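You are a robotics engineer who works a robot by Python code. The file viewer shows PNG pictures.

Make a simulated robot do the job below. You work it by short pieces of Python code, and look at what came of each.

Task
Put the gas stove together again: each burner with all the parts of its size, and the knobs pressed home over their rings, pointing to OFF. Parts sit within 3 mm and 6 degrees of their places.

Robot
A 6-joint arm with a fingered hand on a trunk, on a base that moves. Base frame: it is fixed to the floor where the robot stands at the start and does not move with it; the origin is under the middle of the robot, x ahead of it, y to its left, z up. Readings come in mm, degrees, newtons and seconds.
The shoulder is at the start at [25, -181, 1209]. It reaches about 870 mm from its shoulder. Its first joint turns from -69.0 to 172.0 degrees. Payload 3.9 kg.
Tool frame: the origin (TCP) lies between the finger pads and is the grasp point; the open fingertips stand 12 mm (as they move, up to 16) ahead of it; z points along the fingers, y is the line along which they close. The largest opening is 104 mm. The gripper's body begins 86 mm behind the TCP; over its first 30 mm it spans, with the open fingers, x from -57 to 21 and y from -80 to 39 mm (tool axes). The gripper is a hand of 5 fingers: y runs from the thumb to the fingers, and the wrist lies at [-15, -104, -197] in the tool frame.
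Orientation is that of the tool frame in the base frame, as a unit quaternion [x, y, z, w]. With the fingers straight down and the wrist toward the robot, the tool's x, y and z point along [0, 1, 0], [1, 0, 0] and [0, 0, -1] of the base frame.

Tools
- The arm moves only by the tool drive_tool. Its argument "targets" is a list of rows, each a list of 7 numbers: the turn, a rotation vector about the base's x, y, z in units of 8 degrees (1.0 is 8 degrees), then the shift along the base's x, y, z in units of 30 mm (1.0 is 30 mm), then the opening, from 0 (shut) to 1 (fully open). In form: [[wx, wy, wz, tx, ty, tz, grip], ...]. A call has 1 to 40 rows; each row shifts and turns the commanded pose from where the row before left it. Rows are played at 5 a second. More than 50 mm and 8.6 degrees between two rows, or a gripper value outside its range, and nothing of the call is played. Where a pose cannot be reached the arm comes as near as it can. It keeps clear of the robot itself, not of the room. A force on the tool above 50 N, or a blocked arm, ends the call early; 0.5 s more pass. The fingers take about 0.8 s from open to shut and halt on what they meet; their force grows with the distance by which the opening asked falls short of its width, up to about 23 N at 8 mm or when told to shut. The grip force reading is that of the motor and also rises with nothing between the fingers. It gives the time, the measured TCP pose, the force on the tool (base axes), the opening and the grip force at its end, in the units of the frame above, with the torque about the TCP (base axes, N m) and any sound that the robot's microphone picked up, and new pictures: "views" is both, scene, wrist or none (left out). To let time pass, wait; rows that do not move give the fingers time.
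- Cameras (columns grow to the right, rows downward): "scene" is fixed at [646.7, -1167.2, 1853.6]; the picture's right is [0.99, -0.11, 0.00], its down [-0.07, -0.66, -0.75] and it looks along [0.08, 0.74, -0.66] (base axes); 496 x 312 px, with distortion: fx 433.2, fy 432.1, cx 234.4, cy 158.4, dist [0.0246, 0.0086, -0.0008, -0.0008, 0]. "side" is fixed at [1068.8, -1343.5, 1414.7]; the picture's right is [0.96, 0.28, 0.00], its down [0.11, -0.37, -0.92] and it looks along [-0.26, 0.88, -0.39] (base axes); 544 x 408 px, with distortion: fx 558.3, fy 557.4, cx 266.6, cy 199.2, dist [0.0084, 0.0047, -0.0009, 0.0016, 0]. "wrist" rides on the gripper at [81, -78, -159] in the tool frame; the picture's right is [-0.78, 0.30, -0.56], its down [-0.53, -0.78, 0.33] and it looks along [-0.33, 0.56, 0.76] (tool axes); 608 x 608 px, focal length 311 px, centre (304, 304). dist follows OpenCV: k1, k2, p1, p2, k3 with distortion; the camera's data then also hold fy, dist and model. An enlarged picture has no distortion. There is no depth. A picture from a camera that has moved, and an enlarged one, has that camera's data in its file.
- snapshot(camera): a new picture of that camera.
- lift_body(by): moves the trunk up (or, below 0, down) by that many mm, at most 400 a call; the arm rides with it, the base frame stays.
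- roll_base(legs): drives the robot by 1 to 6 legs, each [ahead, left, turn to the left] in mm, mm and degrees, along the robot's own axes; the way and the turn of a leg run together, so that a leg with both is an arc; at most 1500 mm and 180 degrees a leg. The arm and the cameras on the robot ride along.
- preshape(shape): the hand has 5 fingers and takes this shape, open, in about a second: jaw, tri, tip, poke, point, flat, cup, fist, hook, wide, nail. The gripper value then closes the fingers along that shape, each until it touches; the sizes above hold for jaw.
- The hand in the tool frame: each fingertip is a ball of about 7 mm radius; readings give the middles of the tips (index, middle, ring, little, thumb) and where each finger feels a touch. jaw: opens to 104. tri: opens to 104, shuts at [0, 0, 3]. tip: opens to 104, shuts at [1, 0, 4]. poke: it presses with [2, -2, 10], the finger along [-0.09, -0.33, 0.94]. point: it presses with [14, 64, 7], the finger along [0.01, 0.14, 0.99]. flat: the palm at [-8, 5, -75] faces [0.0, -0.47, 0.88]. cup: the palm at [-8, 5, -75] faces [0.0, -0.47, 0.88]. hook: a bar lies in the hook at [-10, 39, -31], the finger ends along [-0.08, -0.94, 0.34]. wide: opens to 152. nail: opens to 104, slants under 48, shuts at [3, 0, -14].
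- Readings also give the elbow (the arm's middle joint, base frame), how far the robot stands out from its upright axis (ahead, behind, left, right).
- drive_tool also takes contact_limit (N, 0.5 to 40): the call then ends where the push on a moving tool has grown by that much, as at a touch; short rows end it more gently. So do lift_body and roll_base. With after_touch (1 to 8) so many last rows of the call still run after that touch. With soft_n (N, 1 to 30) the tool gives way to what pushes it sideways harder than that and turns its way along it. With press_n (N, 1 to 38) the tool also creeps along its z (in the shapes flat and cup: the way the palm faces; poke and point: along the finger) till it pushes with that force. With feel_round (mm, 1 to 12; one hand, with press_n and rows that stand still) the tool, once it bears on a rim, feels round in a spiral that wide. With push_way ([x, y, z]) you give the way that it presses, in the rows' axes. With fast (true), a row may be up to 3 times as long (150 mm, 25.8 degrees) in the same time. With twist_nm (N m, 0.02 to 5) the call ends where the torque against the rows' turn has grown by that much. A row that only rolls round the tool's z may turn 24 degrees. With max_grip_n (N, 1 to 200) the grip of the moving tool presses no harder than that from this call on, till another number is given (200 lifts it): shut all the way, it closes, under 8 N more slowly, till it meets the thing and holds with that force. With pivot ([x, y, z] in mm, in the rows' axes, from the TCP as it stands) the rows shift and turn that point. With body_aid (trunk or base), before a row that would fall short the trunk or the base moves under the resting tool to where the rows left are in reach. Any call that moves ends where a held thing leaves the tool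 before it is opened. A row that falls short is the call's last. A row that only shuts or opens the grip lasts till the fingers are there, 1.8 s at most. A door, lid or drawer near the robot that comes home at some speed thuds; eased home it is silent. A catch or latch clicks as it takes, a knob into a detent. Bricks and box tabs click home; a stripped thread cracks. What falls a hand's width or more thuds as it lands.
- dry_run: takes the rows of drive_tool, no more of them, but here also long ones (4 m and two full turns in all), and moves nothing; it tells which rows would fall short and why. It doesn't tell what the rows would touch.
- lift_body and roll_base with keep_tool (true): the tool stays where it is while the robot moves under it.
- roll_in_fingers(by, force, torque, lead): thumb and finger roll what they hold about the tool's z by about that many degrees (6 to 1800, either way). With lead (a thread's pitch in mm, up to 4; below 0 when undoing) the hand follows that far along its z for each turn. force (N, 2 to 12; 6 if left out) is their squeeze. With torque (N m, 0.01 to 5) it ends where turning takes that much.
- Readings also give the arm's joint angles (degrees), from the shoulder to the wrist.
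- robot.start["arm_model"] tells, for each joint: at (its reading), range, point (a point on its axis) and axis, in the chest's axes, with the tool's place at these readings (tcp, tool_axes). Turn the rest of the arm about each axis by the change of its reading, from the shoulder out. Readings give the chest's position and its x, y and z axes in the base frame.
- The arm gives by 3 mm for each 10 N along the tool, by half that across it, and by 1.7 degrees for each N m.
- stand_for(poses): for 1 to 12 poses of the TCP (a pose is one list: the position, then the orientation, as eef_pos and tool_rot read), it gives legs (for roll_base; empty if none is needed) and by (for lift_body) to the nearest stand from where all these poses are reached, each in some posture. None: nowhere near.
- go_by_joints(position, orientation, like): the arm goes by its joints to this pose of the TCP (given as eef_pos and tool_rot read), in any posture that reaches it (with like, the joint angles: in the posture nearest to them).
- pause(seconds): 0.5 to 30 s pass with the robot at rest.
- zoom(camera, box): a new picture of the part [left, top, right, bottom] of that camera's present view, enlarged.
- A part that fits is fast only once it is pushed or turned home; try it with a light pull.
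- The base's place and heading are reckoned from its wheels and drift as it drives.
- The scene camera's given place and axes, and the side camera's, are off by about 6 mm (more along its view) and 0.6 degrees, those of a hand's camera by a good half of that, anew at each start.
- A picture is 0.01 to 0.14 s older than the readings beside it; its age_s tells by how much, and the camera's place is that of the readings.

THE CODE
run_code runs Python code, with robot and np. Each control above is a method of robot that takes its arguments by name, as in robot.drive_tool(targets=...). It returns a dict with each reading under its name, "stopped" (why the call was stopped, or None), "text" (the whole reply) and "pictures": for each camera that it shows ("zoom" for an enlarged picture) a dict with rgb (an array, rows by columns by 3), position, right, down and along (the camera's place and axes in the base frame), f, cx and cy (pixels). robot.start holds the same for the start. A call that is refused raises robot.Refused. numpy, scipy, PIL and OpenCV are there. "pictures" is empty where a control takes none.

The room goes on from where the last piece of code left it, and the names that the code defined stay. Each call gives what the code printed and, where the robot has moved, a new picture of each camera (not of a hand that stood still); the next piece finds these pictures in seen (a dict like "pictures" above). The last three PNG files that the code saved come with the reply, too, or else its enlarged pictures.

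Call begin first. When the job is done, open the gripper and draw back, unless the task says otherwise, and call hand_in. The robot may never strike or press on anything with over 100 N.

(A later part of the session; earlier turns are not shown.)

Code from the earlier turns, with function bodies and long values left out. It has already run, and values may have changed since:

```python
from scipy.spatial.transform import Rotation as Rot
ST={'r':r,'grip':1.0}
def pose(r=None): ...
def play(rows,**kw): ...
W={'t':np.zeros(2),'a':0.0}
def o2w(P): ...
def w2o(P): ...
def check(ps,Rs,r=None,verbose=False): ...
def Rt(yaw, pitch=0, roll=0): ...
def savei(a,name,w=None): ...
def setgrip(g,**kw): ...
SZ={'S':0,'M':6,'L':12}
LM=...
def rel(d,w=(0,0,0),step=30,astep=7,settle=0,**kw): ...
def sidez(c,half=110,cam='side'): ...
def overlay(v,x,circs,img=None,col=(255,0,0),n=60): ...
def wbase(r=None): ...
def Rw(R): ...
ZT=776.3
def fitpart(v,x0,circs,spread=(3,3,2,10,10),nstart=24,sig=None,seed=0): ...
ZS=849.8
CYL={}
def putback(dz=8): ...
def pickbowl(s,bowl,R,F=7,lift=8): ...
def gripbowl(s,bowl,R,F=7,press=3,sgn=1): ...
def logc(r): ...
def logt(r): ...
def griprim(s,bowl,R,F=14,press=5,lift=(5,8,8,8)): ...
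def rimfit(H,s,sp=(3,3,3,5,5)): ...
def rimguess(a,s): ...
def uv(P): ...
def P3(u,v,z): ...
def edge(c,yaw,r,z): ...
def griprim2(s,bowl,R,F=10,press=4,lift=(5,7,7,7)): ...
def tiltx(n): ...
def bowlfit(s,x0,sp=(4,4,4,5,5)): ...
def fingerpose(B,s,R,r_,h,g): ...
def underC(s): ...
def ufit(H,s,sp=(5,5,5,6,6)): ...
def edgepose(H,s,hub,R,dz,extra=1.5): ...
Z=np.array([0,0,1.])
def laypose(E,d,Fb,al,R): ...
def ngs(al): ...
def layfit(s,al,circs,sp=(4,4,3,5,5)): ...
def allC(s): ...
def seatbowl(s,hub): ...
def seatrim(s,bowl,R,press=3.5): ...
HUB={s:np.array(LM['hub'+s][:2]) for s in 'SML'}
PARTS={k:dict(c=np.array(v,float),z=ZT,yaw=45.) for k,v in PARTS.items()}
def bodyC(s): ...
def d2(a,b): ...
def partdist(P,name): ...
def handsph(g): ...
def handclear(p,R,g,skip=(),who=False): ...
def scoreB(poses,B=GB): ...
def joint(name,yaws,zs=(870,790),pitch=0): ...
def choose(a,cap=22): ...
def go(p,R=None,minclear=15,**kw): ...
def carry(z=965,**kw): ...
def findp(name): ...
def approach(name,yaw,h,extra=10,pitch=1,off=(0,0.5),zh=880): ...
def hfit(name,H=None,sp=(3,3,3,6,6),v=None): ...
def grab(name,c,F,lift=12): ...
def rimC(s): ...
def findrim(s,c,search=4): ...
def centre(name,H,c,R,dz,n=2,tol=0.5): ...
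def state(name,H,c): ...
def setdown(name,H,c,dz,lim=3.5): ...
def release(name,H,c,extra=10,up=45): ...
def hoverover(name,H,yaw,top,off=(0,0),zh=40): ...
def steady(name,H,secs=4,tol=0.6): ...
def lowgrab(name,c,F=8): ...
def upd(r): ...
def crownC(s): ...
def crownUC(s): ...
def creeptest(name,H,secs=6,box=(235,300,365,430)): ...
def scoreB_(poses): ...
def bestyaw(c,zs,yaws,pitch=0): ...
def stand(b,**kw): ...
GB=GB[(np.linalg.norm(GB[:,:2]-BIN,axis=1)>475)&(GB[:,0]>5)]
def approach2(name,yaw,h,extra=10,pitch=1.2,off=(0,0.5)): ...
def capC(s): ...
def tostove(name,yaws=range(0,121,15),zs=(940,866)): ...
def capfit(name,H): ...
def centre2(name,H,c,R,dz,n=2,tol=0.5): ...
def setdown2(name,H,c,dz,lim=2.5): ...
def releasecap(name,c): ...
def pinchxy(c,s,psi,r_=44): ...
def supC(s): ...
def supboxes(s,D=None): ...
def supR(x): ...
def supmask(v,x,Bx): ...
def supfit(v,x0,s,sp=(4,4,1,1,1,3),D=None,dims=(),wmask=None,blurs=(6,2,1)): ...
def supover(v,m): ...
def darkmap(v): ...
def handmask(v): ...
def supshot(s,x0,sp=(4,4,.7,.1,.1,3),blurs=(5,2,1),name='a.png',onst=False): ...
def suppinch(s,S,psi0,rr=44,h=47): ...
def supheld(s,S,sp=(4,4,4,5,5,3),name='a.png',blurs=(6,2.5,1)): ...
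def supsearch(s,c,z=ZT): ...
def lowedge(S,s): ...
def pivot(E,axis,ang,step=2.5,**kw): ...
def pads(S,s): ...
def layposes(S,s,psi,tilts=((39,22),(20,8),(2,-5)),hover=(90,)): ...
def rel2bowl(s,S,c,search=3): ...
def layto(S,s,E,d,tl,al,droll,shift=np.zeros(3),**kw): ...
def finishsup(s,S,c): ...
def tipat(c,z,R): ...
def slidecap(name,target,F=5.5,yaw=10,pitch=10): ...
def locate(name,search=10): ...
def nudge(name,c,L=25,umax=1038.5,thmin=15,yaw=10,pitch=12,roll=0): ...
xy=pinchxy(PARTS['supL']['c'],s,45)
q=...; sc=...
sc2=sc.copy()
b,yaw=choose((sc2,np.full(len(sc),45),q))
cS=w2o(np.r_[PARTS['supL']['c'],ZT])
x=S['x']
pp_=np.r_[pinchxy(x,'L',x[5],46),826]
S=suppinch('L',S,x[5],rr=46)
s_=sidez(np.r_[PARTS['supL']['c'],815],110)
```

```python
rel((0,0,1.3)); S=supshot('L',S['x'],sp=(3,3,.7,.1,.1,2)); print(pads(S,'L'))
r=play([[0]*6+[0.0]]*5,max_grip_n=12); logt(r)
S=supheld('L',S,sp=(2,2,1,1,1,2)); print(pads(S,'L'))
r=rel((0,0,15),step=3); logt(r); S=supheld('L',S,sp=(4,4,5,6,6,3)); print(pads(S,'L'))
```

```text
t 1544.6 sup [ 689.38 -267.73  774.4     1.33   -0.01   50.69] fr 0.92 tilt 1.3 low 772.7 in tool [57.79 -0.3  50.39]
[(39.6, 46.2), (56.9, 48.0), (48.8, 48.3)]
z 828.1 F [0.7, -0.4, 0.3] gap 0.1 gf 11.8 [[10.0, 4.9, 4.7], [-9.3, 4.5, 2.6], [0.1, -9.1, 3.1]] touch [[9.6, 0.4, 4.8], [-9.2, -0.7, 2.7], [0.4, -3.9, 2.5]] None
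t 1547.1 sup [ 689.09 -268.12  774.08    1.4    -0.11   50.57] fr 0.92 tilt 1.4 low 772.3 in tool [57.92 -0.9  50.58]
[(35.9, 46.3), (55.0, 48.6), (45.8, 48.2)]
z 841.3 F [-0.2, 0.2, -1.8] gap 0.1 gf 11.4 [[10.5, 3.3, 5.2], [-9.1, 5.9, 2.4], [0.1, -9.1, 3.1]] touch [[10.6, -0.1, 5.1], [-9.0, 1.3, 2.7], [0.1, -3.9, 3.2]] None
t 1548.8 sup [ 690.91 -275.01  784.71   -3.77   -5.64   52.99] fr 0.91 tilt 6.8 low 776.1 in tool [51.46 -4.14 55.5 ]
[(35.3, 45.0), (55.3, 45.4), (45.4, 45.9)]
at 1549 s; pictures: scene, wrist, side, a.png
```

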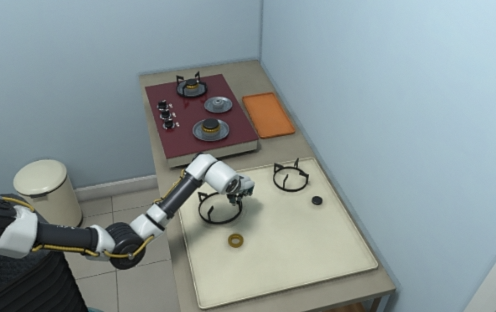

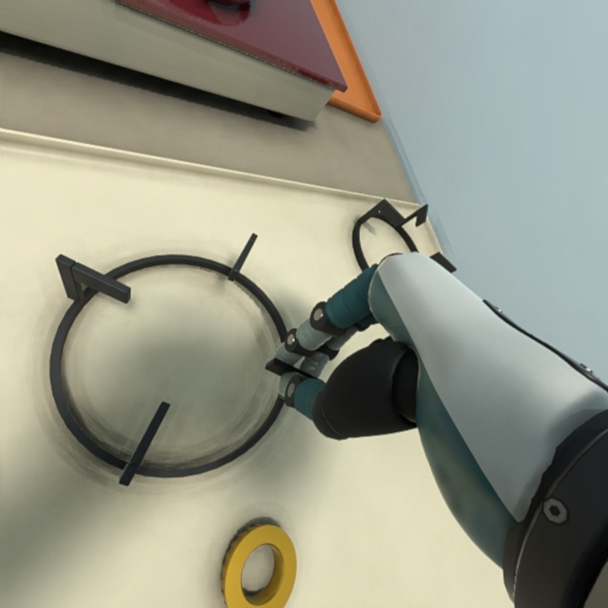

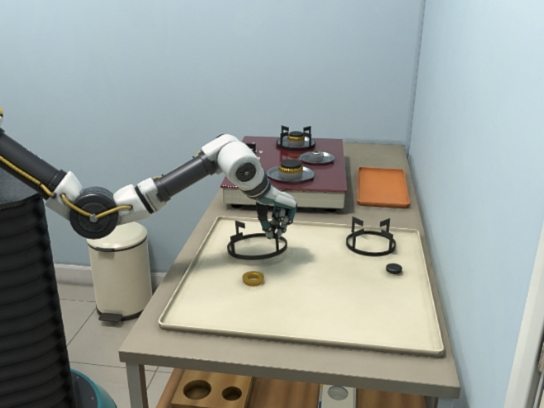

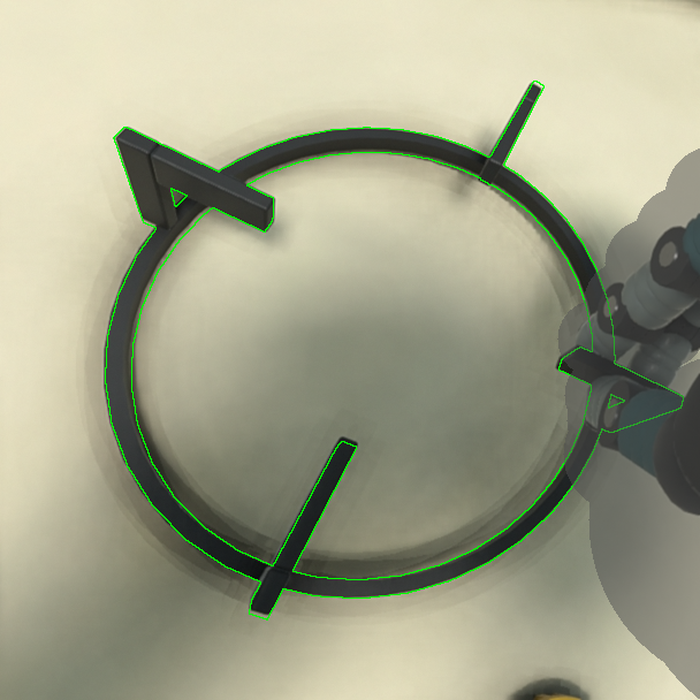

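```python
r=rel((0,0,15),step=3); logt(r); S=supheld('L',S,sp=(4,4,5,6,6,3)); print(pads(S,'L'))
E,d=lowedge(S,'L'); print(E,np.degrees(np.arctan2(d[1],d[0])))
p0,R0=pose(); Q=Rot.from_rotvec(np.cross(Z,d)*np.radians(24)).as_matrix(); print(np.round(check([E+Q@(p0-E)],[Q@R0])[0][:3],1))
r=pivot(E,np.cross(Z,d),24); logt(r); S=supheld('L',S,sp=(4,4,5,6,6,3)); print(pads(S,'L'))
```

```text
z 856.8 F [-1.1, -0.3, -2.0] gap 0.1 gf 11.5 [[7.8, 3.9, 4.0], [-9.1, 5.9, 2.4], [0.1, -9.1, 3.1]] touch [[7.9, 0.2, 3.7], [-9.2, 0.8, 3.1], [-0.2, -4.1, 2.7]] None
t 1550.1 sup [ 696.71 -281.55  794.63   -8.94  -10.72   53.83] fr 0.89 tilt 14.0 low 777.1 in tool [43.29 -5.73 61.95]
[(37.8, 47.2), (54.7, 44.5), (44.7, 46.1)]
[ 642.24 -236.33  777.58] 140.22960040304176
[  0.   22.4 141.3]
z 897.8 F [-0.1, 0.0, -1.5] gap 0.1 gf 12.0 [[9.3, 3.9, 4.1], [-9.1, 5.9, 2.4], [0.1, -9.1, 3.1]] touch [[9.1, -0.8, 4.5], [-9.0, 1.1, 2.7], [1.0, -3.5, 3.1]] None
t 1552.6 sup [ 684.55 -273.84  820.33  -24.24  -28.38   54.47] fr 0.88 tilt 37.3 low 776.2 in tool [44.29 -6.42 62.3 ]
[(37.0, 48.1), (55.4, 45.3), (45.3, 46.7)]
at 1553 s; pictures: scene, wrist, side, a.png
```

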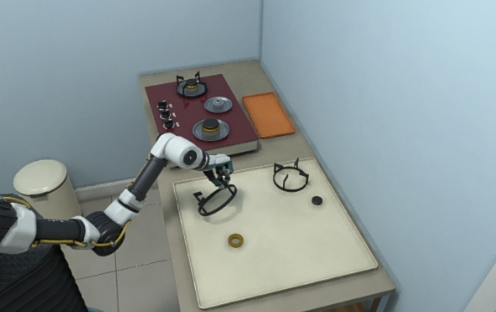

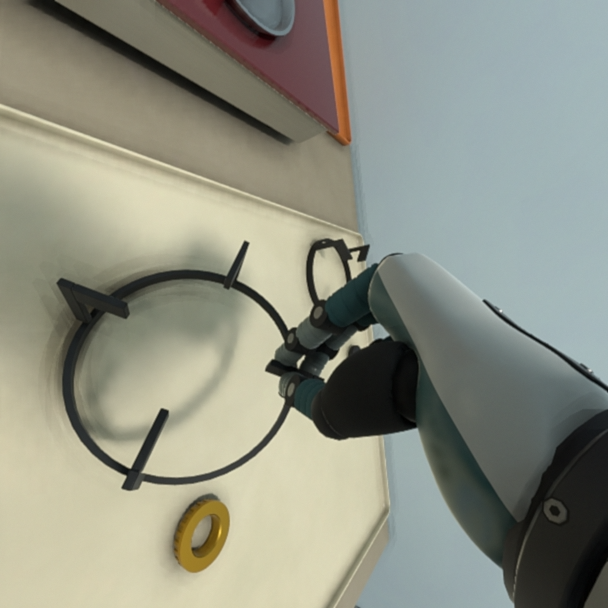

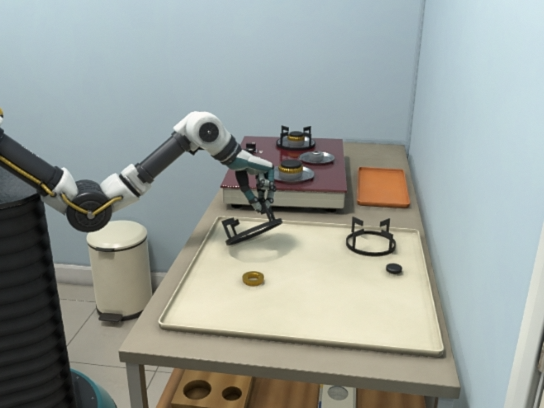

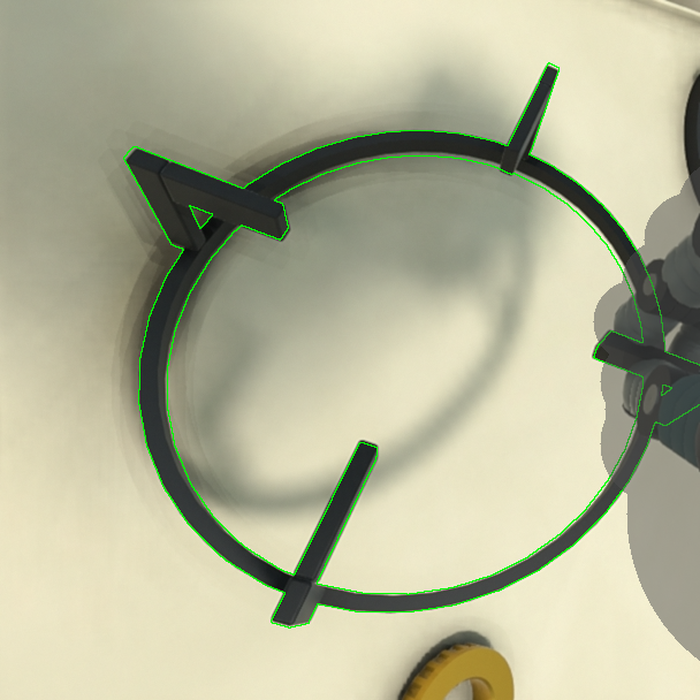

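```python
E,d=lowedge(S,'L'); r=pivot(E,np.cross(Z,d),6); logt(r)
r=rel((0,0,12),step=3); logt(r); S=supheld('L',S,sp=(4,4,5,6,6,3)); print(pads(S,'L'))
r=upd(robot.pause(seconds=4)); logt(r); S=supheld('L',S,sp=(4,4,5,6,6,3)); print(pads(S,'L'))
PS=layposes(S,'L',55.5,tilts=((45,29),(22,10),(2,-5)))
sc,q=scoreB(PS,GB); b,_=choose((sc,np.full(len(sc),55),q))
```

```text
z 903.0 F [1.0, -0.5, -2.4] gap 0.1 gf 12.1 [[9.3, 3.9, 4.1], [-9.1, 5.9, 2.4], [0.1, -9.1, 3.1]] touch [[8.7, 0.5, 3.9], [-8.4, 0.5, 3.1], [0.8, -4.0, 2.9]] None
z 916.1 F [0.0, 0.6, -1.5] gap 0.1 gf 12.4 [[9.3, 3.9, 4.1], [-9.1, 5.9, 2.4], [0.1, -9.1, 3.1]] touch [[8.9, 0.5, 4.1], [-8.9, 0.7, 2.7], [1.3, -4.3, 2.9]] None
t 1554.8 sup [ 681.44 -270.82  837.74  -28.58  -32.66   54.42] fr 0.88 tilt 43.4 low 787.7 in tool [44.29 -6.92 62.16]
[(37.1, 48.0), (55.4, 45.2), (45.3, 46.5)]
z 915.8 F [-0.5, 0.4, -1.9] gap 0.1 gf 12.7 [[8.2, 4.5, 4.9], [-9.5, 6.1, 4.3], [0.1, -9.2, 1.7]] touch [[8.0, 0.0, 3.4], [-9.8, 1.0, 2.9], [-0.2, -4.7, 3.1]] None
t 1558.8 sup [ 684.26 -275.05  837.22  -32.11  -33.83   53.51] fr 0.88 tilt 46.6 low 784.3 in tool [40.16 -8.23 64.89]
[(37.4, 48.4), (54.5, 43.8), (45.1, 48.4)]
choose [  64. -309.   60.] score 22 yaw 55 [ 59.  20.   0.  57.  21. -76.  -5.]
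at 1559 s; pictures: scene, wrist, side, a.png
```

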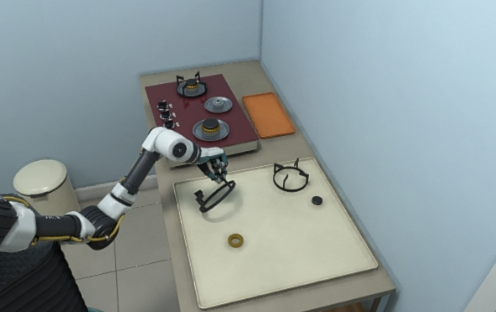

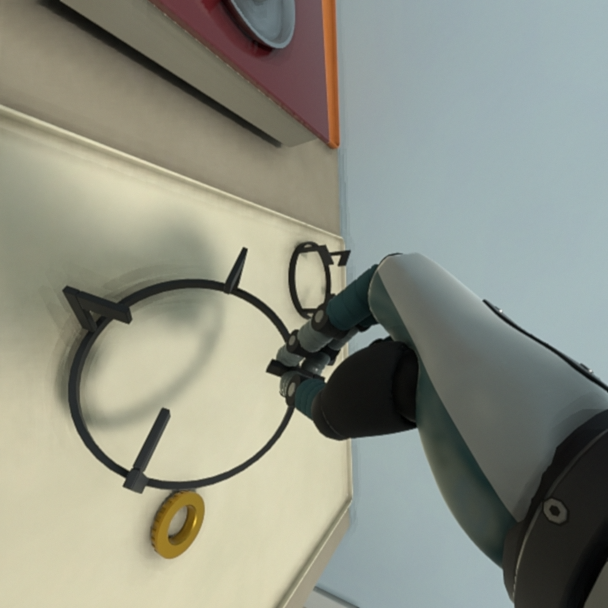

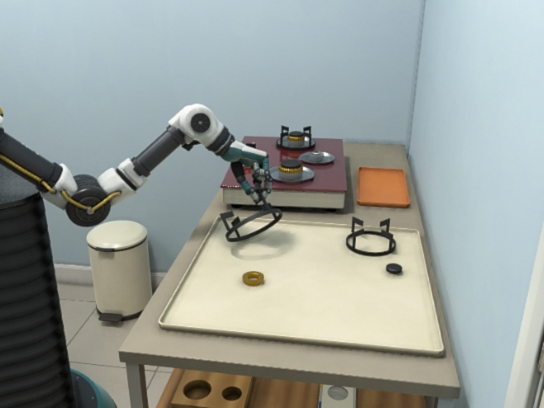

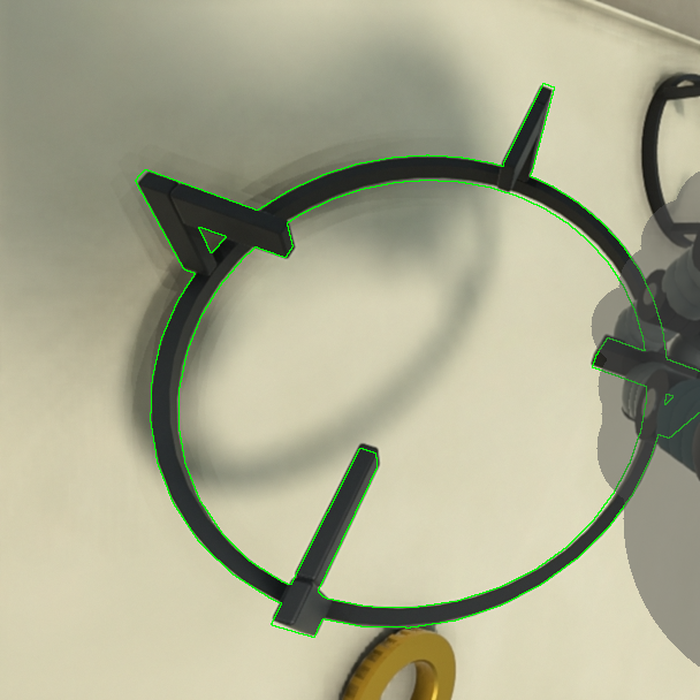

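```python
E,d=lowedge(S,'L'); r=pivot(E,np.cross(Z,d),6); logt(r); S=supheld('L',S,sp=(4,4,5,6,6,3)); print(pads(S,'L'))
r=upd(robot.pause(seconds=5)); logt(r); S=supheld('L',S,sp=(4,4,5,6,6,3)); print(pads(S,'L'))
PS=layposes(S,'L',55.5,tilts=((53,35),(25,12),(2,-5)))
sc,q=scoreB(PS,GB); b,_=choose((sc,np.full(len(sc),55),q)); print([np.round(p_[0]) for p_ in PS])
p0,R0=pose(); print([np.round(o[:3],1) for o in check([p0+[0,0,130],p0+[0,0,160]],[R0,R0])])
```

```text
z 920.0 F [-0.4, 0.2, -2.0] gap 0.1 gf 12.3 [[8.2, 4.5, 4.9], [-9.3, 7.5, 3.8], [0.1, -9.2, 1.7]] touch [[7.9, 0.1, 4.3], [-9.7, 1.3, 3.9], [0.0, -3.1, 2.8]] None
t 1559.9 sup [ 677.62 -270.74  843.73  -36.61  -37.8    54.15] fr 0.89 tilt 52.6 low 785.9 in tool [40.51 -9.07 64.49]
[(37.5, 48.3), (54.9, 44.4), (45.0, 48.2)]
z 919.5 F [0.3, 0.0, -2.9] gap 0.1 gf 12.2 [[8.2, 4.5, 4.9], [-9.2, 6.6, 3.8], [-0.1, -9.2, 3.1]] touch [[7.4, 0.6, 4.2], [-9.4, 1.6, 3.7], [-0.3, -4.2, 2.8]] None
t 1564.9 sup [ 676.29 -270.13  843.44  -35.87  -36.86   53.95] fr 0.88 tilt 51.4 low 786.5 in tool [41.97 -9.17 63.37]
[(37.6, 47.8), (54.8, 44.2), (44.9, 46.5)]
choose [  69. -344.   70.] score 25 yaw 55 [ 54.  30.   0.  62.  26. -76.   2.]
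[array([ 673.,  141., 1075.]), array([673., 141., 985.]), array([721., 108., 951.]), array([747.,  90., 905.])]
[array([  0. ,  12.7, 188.9]), array([  0. ,  12.9, 220.6])]
at 1565 s; pictures: scene, wrist, side, a.png
```

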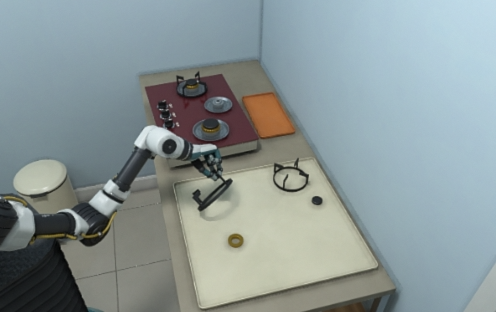

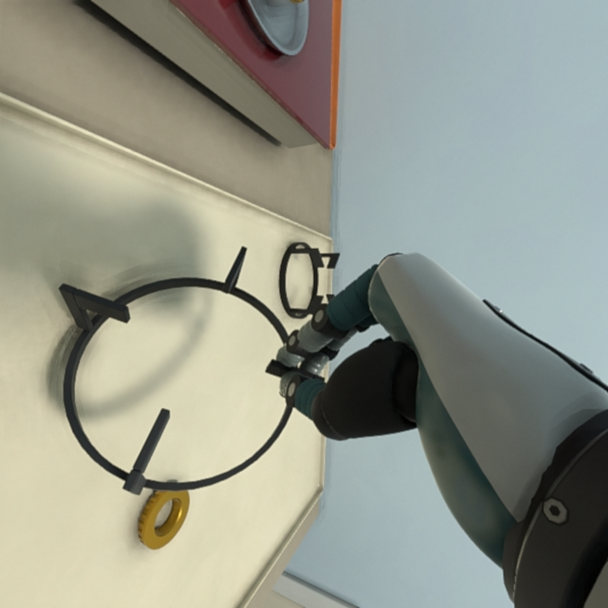

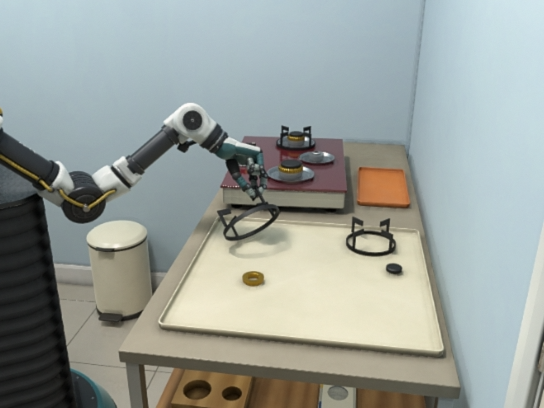

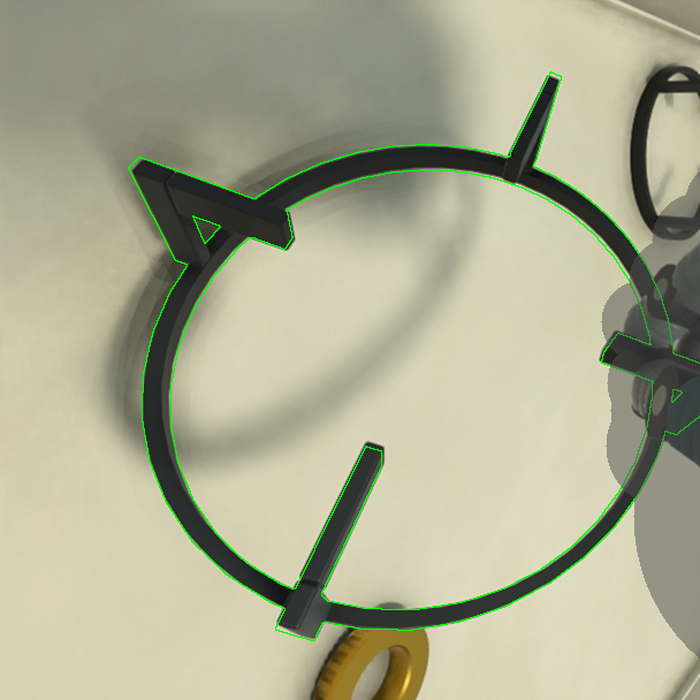

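```python
sc2=sc.copy(); sc2[GB[:,2]>60]=-99; b,_=choose((sc2,np.full(len(sc),55),q))
r=rel((0,0,145),step=10); logt(r); S=supheld('L',S,sp=(4,4,5,6,6,3)); print(pads(S,'L'))
print(o2w(pose()[0]))
stand(b,held=(60,140),minclear=10); print(o2w(pose()[0]))
S=supheld('L',S,sp=(4,4,5,6,6,3)); print(pads(S,'L')); logt(ST['r'])
```

```text
choose [  24. -244.   60.] score 24 yaw 55 [ 56.  28.   0.  60.  30. -78.  -8.]
z 1066.5 F [0.3, 0.0, -1.8] gap 0.1 gf 12.3 [[8.2, 4.5, 4.9], [-9.2, 6.6, 3.8], [-0.1, -9.2, 3.1]] touch [[8.6, -0.1, 3.5], [-9.6, 0.5, 2.9], [0.0, -4.0, 3.6]] None
t 1568.3 sup [ 680.   -272.36  989.56  -36.57  -39.04   54.85] fr 0.88 tilt 53.5 low 931.0 in tool [39.3  -9.27 64.67]
[(37.4, 47.9), (54.3, 43.7), (44.4, 46.5)]
[ 689.09 -194.36 1066.5 ]
stand [  23.8 -238.1   59.5] u -10 sweep 21 32 None gap 0.1 gf 12.1
[ 561.31  177.82 1064.8 ]
t 1571.4 sup [592.06 111.24 988.19 -22.15 -48.98  74.3 ] fr 0.94 tilt 53.8 low 929.5 in tool [39.36 -8.86 64.13]
[(36.8, 47.2), (54.4, 42.8), (46.2, 45.1)]
z 1064.8 F [-1.2, 0.1, -1.7] gap 0.1 gf 12.1 [[8.7, 3.8, 4.9], [-9.2, 6.6, 3.8], [-1.8, -8.8, 3.1]] touch [[9.1, 0.0, 3.7], [-10.0, 0.4, 2.5], [0.0, -4.2, 3.4]] None
at 1571 s; pictures: scene, wrist, side, a.png
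```

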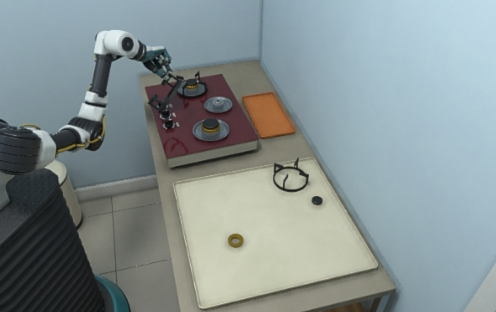

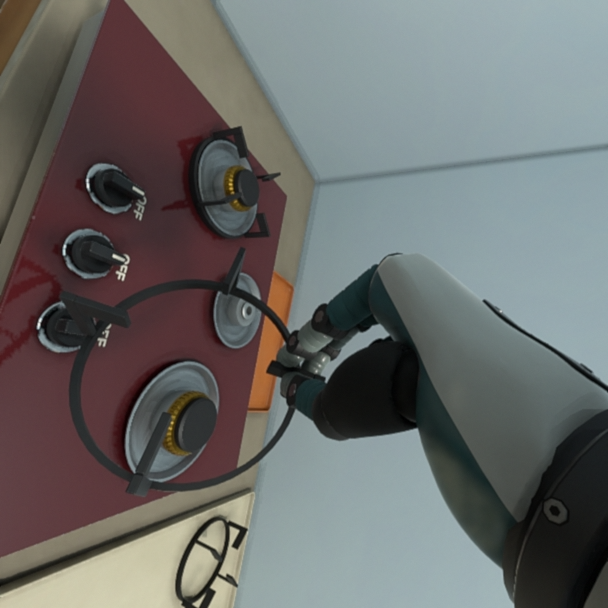

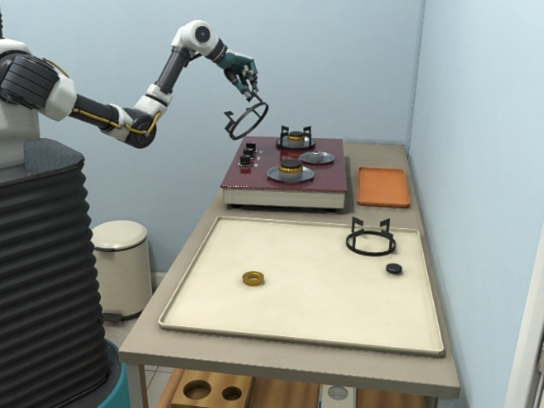

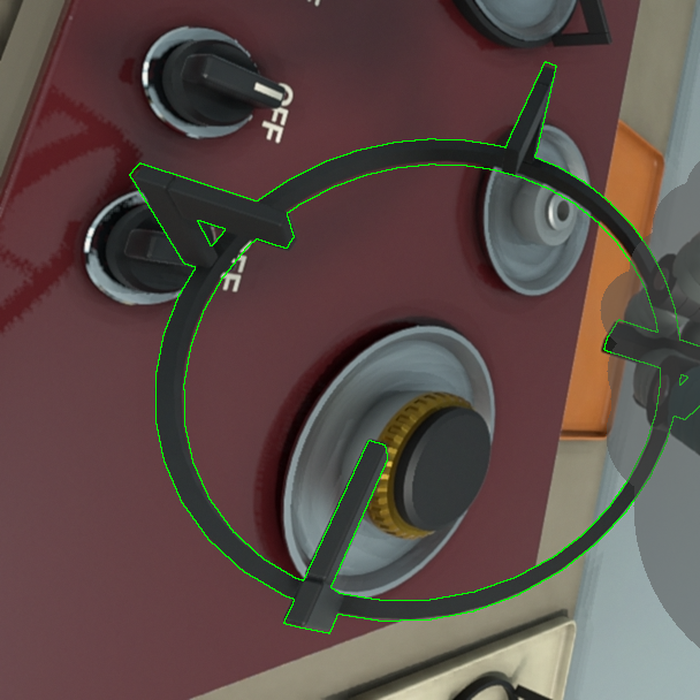

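```python
print([LM[k] for k in ('r1','r2','r3')])
def suptarget(s,S,c,hz,yaww=55.5):
    p,R=pose(); E,d=lowedge(S,s); dy=((yaww-(S['x'][5]+W['a'])+45)%90)-45
    Q=Rot.from_euler('z',dy,degrees=True).as_matrix(); d2_=Q@d; Et=np.r_[c[:2],ZS+hz]+d2_*(60.8+SZ[s])
    print('turn %.1f d(world) %.1f'%(dy,np.degrees(np.arctan2(d2_[1],d2_[0]))+W['a']))
    return Et+Q@(p-E),Q@R
c=w2o(np.r_[HUB['L'],ZS]); x,fr=fitpart(S['v'],np.r_[c,0,0],rimC('L'),spread=(12,12,1.5,.05,.05),sig=(25,25,1,.05,.05),nstart=40); print(c,x,fr)
savei(overlay(S['v'],x,rimC('L')),'b.png',500)
pt,Rt_=suptarget('L',S,x[:3],70); print(o2w(pt),np.round(check([pt],[Rt_])[0][:3],1))
r=go(pt,Rt_,step=12,astep=2.5); logt(r)
S=supheld('L',S,sp=(4,4,5,6,6,3)); c,off,d,tl,E=rel2bowl('L',S,x[:3],search=8)
```

```text
[(543, 178.3, 852.8, 21.3), (531, 243, 852.8, 21.3), (519.1, 307.8, 852.8, 21.3)]
[723.09  51.96 849.8 ] [723.15  52.74 850.07   0.    -0.  ] 0.6833333333333333
turn -24.5 d(world) 136.9
[ 679.36  152.6  1053.45] [  0.   17.4 187.7]
z 1053.9 F [-0.8, -0.8, -1.8] gap 0.1 gf 11.7 [[8.7, 3.8, 4.9], [-9.3, 6.2, 3.0], [-0.5, -8.5, 2.8]] touch [[7.1, 0.2, 4.4], [-9.8, 1.0, 2.8], [0.0, -3.9, 2.6]] None
t 1574.7 sup [705.81  75.47 977.55 -40.12 -37.42  49.73] fr 0.93 tilt 54.9 low 918.0 in tool [37.97 -7.77 65.1 ]
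   bowl [724.37  52.95 850.08] fr 0.80 | tilt 54.9 d 139 along -1.8 side -1.8 low 67.9 yaw(world) 55.4 [(36.8, 47.3), (54.6, 43.1), (45.0, 45.9)]
at 1575 s; pictures: scene, wrist, side, b.png, a.png
```

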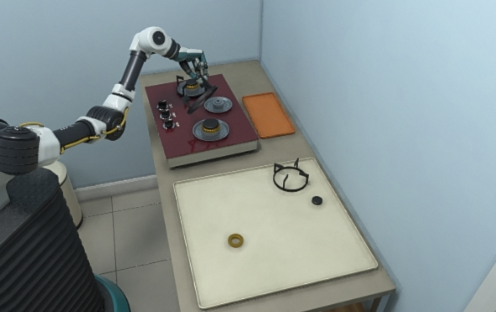

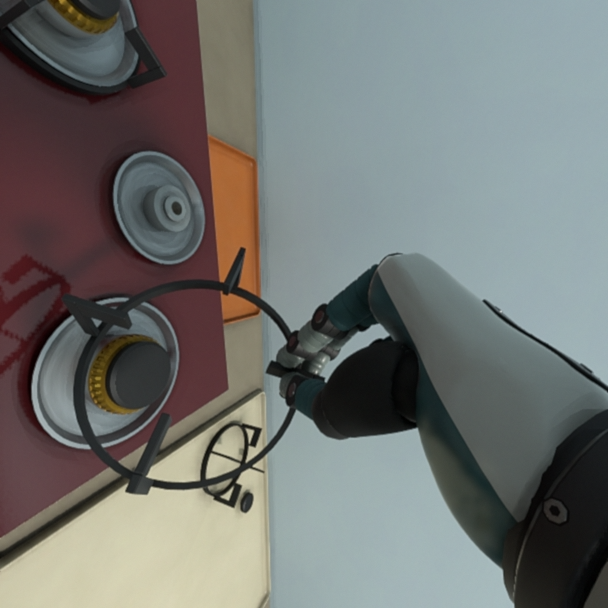

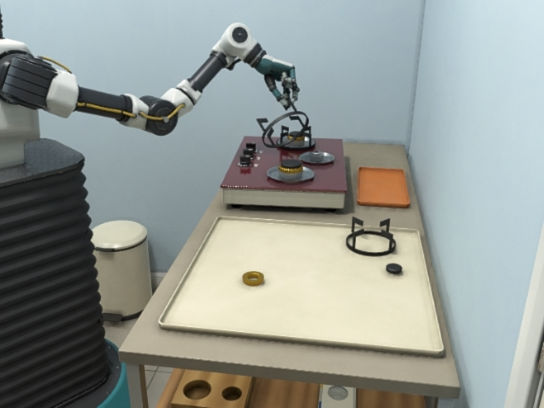

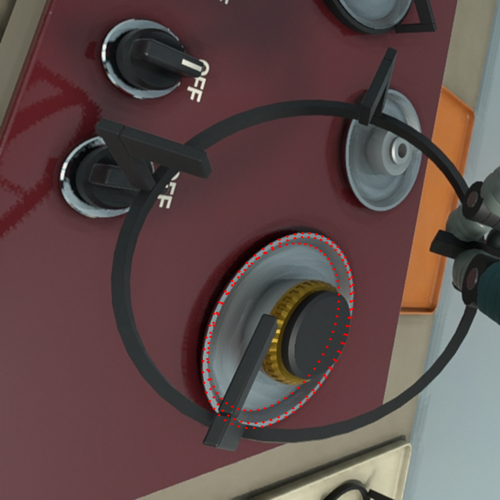

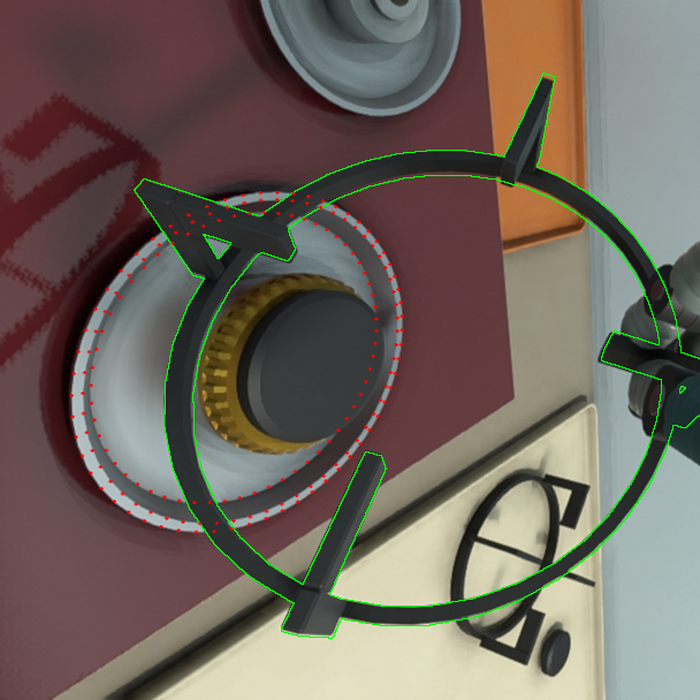

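```python
r=rel(np.r_[-off[:2],-54],step=8); logt(r)
S=supheld('L',S,sp=(4,4,5,6,6,3)); c,off,d,tl,E=rel2bowl('L',S,c)
r=rel(np.r_[-off[:2],-(off[2]-5)],step=3); logt(r)
S=supheld('L',S,sp=(4,4,5,6,6,3)); c,off,d,tl,E=rel2bowl('L',S,c)
s_=sidez(np.r_[HUB['L'],900],120); savei(s_['rgb'],'b.png',700)
```

```text
z 1000.8 F [-0.5, 0.4, -2.1] gap 0.1 gf 11.5 [[8.7, 3.8, 4.9], [-8.9, 5.9, 4.8], [-0.5, -8.5, 2.8]] touch [[8.2, -0.5, 3.8], [-9.3, 0.2, 3.0], [-0.2, -3.7, 3.1]] None
t 1576.6 sup [701.94  75.38 923.48 -40.5  -36.98  50.56] fr 0.94 tilt 54.8 low 864.0 in tool [38.54 -8.75 64.57]
   bowl [724.57  53.46 849.96] fr 0.64 | tilt 54.8 d 138 along 0.6 side 1.9 low 14.0 yaw(world) 56.2 [(37.0, 46.9), (53.8, 41.3), (45.1, 45.6)]
z 989.9 F [-0.1, 0.5, -2.0] gap 0.1 gf 12.1 [[8.4, 3.9, 4.6], [-8.9, 5.9, 4.8], [-0.5, -8.5, 2.8]] touch [[8.9, 0.2, 4.0], [-9.4, 1.1, 2.5], [-0.8, -4.3, 2.9]] None
t 1577.8 sup [704.26  75.7  914.28 -40.42 -36.94  50.81] fr 0.94 tilt 54.8 low 854.8 in tool [38.66 -8.88 64.84]
   bowl [725.46  53.59 851.02] fr 0.73 | tilt 54.8 d 138 along -0.2 side 0.7 low 3.8 yaw(world) 56.5 [(37.6, 47.4), (54.0, 41.6), (45.2, 45.9)]
at 1578 s; pictures: scene, wrist, side, a.png, b.png
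```

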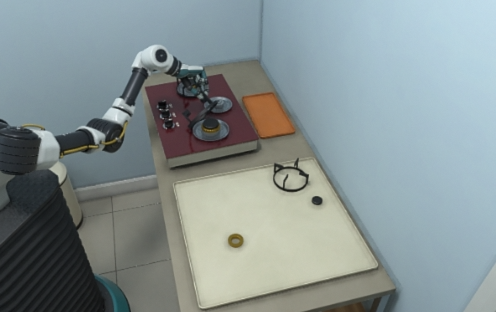

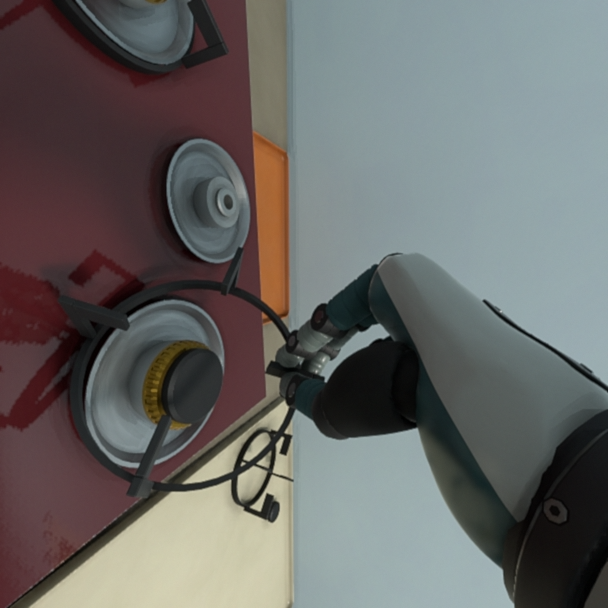

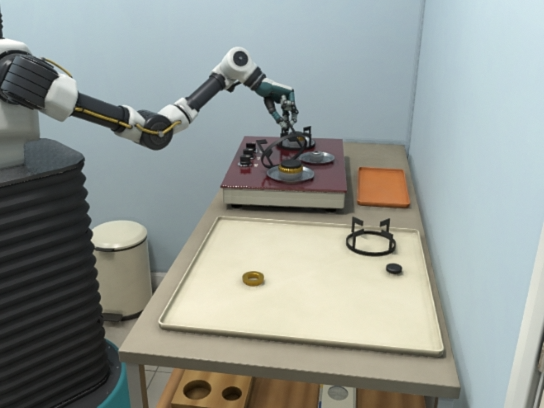

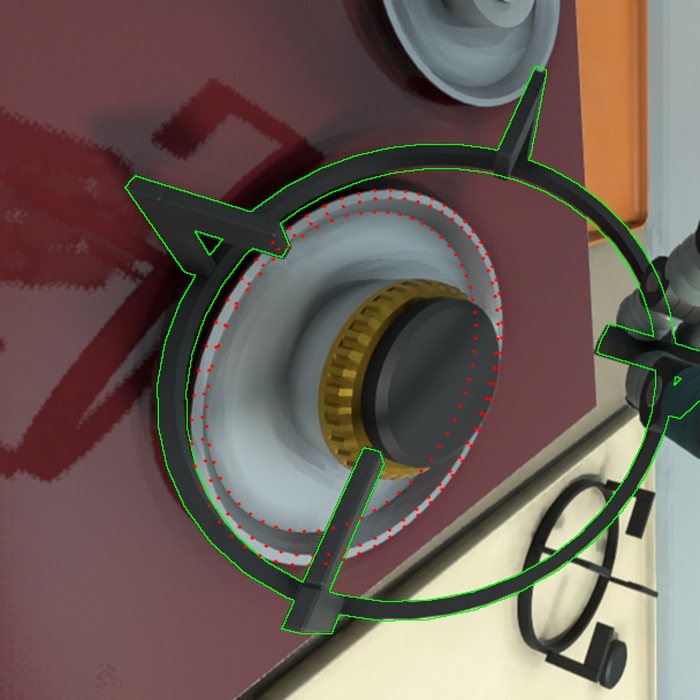

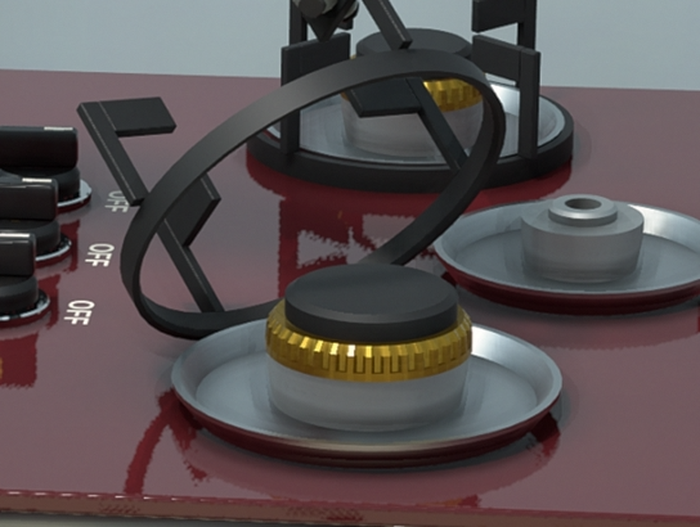

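```python
r=rel(np.r_[-off[:2]*0.7,-4.5],step=1.5,settle=1); logt(r)
S=supheld('L',S,sp=(4,4,5,6,6,3)); c,off,d,tl,E=rel2bowl('L',S,c)
S=layto(S,'L',E,d,tl,41,-11,np.r_[-off[:2]*0.6,0]); S=supheld('L',S,sp=(4,4,5,6,6,3)); c,off,d,tl,E=rel2bowl('L',S,c)
S=layto(S,'L',E,d,tl,27,-11,np.r_[-off[:2]*0.6,0]); S=supheld('L',S,sp=(4,4,5,6,6,3)); c,off,d,tl,E=rel2bowl('L',S,c)
s_=sidez(np.r_[HUB['L'],890],120); savei(s_['rgb'],'b.png',700)
```

```text
z 987.2 F [0.7, 0.5, -1.6] gap 0.1 gf 11.9 [[8.4, 3.9, 4.6], [-8.9, 5.9, 4.8], [-0.5, -8.5, 2.8]] touch [[9.7, 0.3, 5.1], [-10.2, 1.1, 2.3], [-0.1, -3.4, 3.0]] None
t 1578.9 sup [704.25  77.56 910.4  -39.65 -37.44  50.65] fr 0.94 tilt 54.5 low 851.1 in tool [39.   -7.85 64.72]
   bowl [724.23  53.83 850.57] fr 0.69 | tilt 54.5 d 139 along 0.4 side -1.8 low 0.5 yaw(world) 56.3 [(37.6, 47.2), (54.0, 41.5), (45.3, 45.9)]
z 974.2 F [0.3, 0.3, -1.1] gap 0.1 gf 11.5 [[8.4, 3.9, 4.6], [-8.9, 5.9, 4.8], [-0.5, -8.5, 2.8]] touch [[8.8, -0.4, 3.6], [-10.0, 0.6, 3.7], [0.2, -3.8, 3.1]] None
t 1581.1 sup [711.94  67.16 900.7  -30.36 -28.65  51.01] fr 0.96 tilt 41.7 low 852.2 in tool [41.19 -8.06 61.82]
   bowl [724.36  52.52 851.02] fr 0.83 | tilt 41.7 d 139 along 0.7 side -1.0 low 1.2 yaw(world) 56.7 [(37.5, 45.2), (54.1, 39.9), (45.2, 44.1)]
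z 952.0 F [0.7, 0.4, -1.0] gap 0.1 gf 11.6 [[8.4, 3.9, 4.6], [-8.3, 7.1, 4.6], [-0.5, -8.5, 2.8]] touch [[9.1, -0.4, 4.4], [-9.0, 0.8, 3.7], [1.5, -4.1, 2.6]] None
t 1583.4 sup [718.3   59.3  883.03 -19.98 -17.55  50.79] fr 0.97 tilt 26.6 low 850.4 in tool [46.39 -8.65 59.06]
   bowl [725.41  52.26 849.81] fr 0.90 | tilt 26.6 d 137 along 2.3 side 0.7 low 0.6 yaw(world) 56.5 [(38.4, 45.1), (55.0, 41.5), (46.1, 44.6)]
at 1583 s; pictures: scene, wrist, side, a.png, b.png
```

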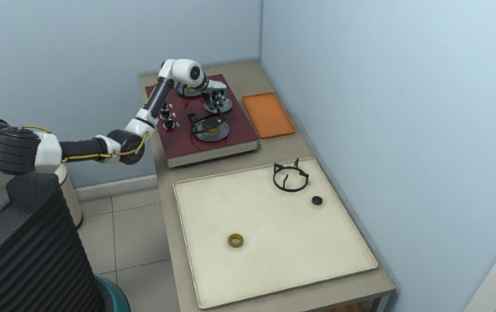

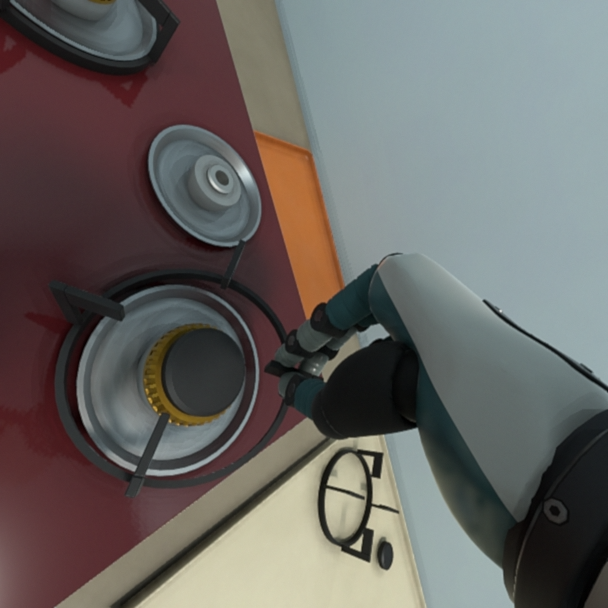

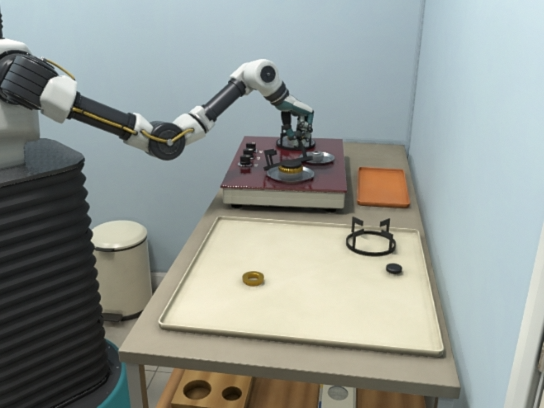

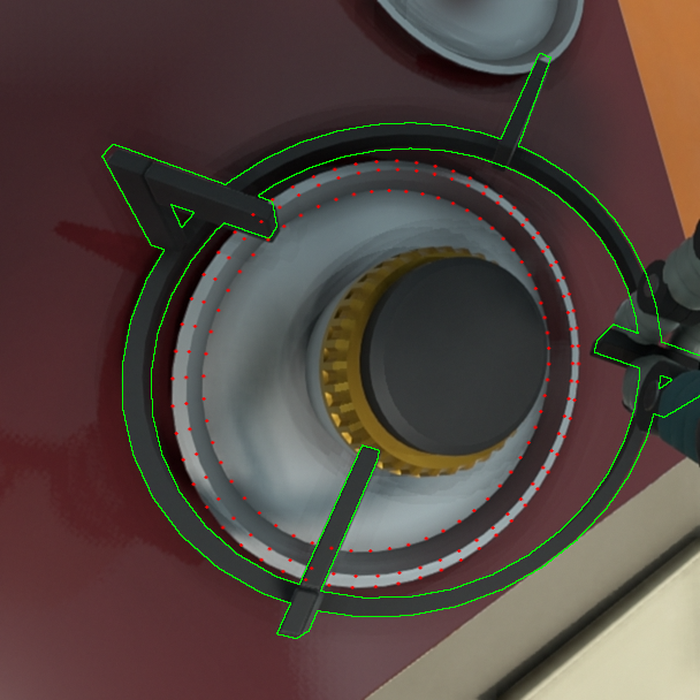

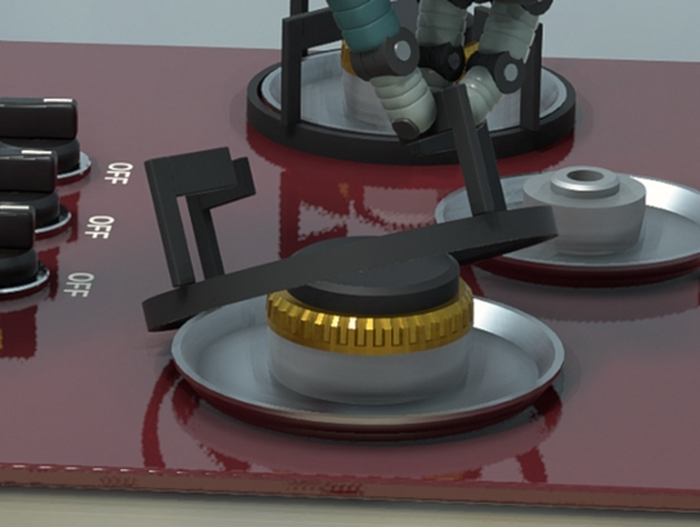

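```python
S=layto(S,'L',E,d,tl,15,-8,np.r_[-off[:2]-d[:2]*0.3,0]); S=supheld('L',S,sp=(4,4,5,6,6,3)); c,off,d,tl,E=rel2bowl('L',S,c)
S=layto(S,'L',E,d,tl,7.5,-4,np.r_[-off[:2]*0.8-d[:2]*0.3,0]); S=supheld('L',S,sp=(4,4,5,6,6,3)); c,off,d,tl,E=rel2bowl('L',S,c)
s_=sidez(np.r_[HUB['L'],880],110); savei(s_['rgb'],'b.png',700)
```

```text
z 932.0 F [-0.3, 0.6, -1.4] gap 0.1 gf 12.1 [[8.8, 3.3, 4.0], [-8.3, 7.1, 4.6], [-0.5, -8.5, 2.8]] touch [[9.0, -1.3, 3.9], [-8.3, 0.1, 4.2], [1.0, -4.0, 2.9]] None
t 1585.4 sup [723.61  54.58 868.74 -10.38  -9.65  50.83] fr 0.97 tilt 14.2 low 850.9 in tool [50.03 -8.64 56.47]
   bowl [725.81  53.55 850.05] fr 0.86 | tilt 14.2 d 139 along 0.0 side 0.9 low 0.9 yaw(world) 56.5 [(37.8, 46.0), (55.1, 42.9), (45.9, 45.6)]
z 917.4 F [-0.1, 0.2, -0.8] gap 0.1 gf 12.0 [[8.8, 3.3, 4.0], [-8.3, 7.1, 4.6], [0.3, -9.6, 3.9]] touch [[8.5, -0.4, 3.6], [-9.0, 1.5, 3.1], [1.4, -3.9, 2.8]] None
t 1586.8 sup [723.76  53.57 860.93  -5.89  -4.86  51.08] fr 0.96 tilt 7.6 low 851.3 in tool [52.15 -9.43 54.45]
   bowl [724.83  53.05 850.62] fr 0.79 | tilt 7.6 d 135 along 0.4 side 0.5 low 0.6 yaw(world) 56.8 [(37.8, 45.9), (55.2, 43.6), (44.9, 44.8)]
at 1587 s; pictures: scene, wrist, side, a.png, b.png
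```

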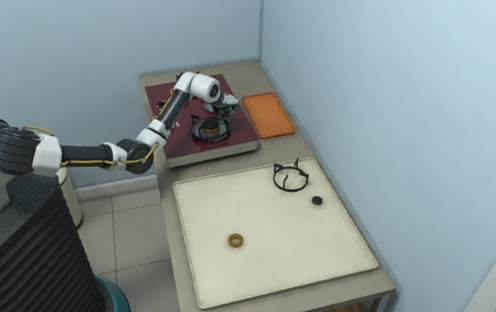

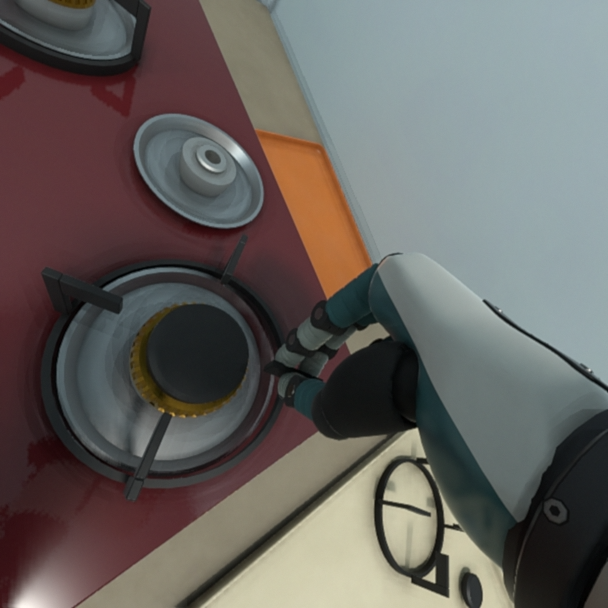

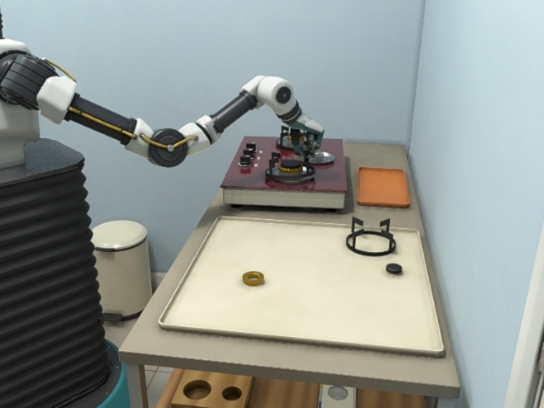

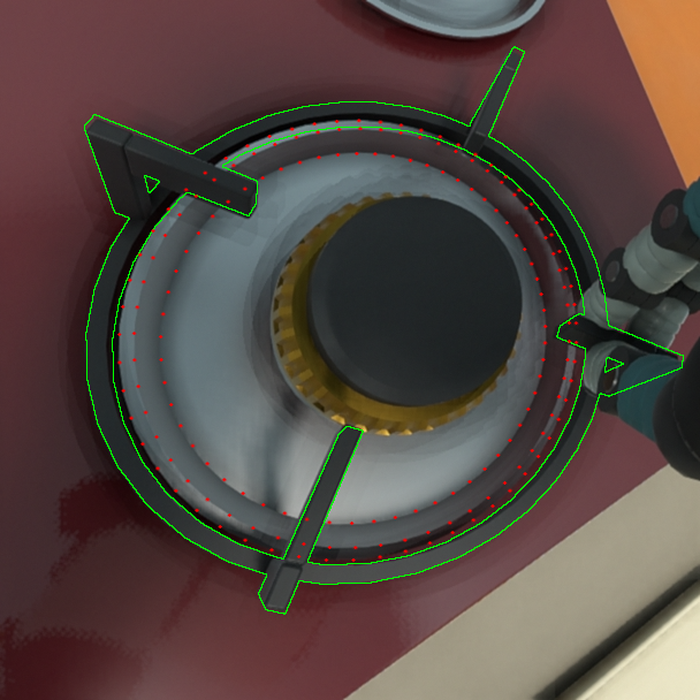

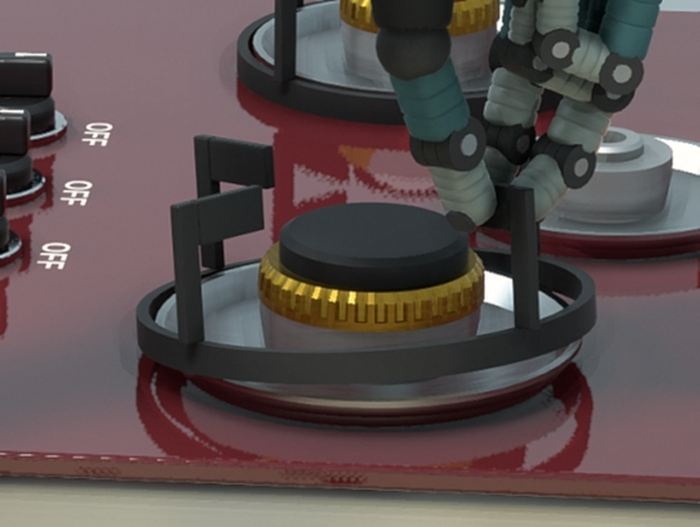

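```python
S=layto(S,'L',E,d,tl,1.3,-4,np.r_[-off[:2]*0.8-d[:2]*0.2,0],contact_limit=4); S=supheld('L',S,sp=(3,3,3,3,3,3))
try: c,off,d,tl,E=rel2bowl('L',S,c)
except Exception as e: print(e)
s_=sidez(np.r_[HUB['L'],880],110); savei(s_['rgb'],'b.png',700)
```

```text
z 903.6 F [0.0, 0.1, -1.7] gap 0.1 gf 11.7 [[8.8, 3.3, 4.0], [-8.3, 7.1, 4.6], [1.1, -8.6, 3.4]] touch [[8.9, -1.6, 4.5], [-8.4, 1.0, 2.7], [1.4, -4.1, 3.4]] None
t 1588.1 sup [725.52  53.66 851.98  -0.87  -0.42  51.04] fr 0.90 tilt 1.0 low 850.7 in tool [55.22 -8.53 52.71]
   bowl [725.53  53.59 850.84] fr 0.86 | tilt 1.0 d 121 along 0.1 side -0.0 low -0.1 yaw(world) 56.7 [(38.3, 46.2), (55.8, 44.7), (44.8, 46.2)]
at 1588 s; pictures: scene, wrist, side, a.png, b.png
```

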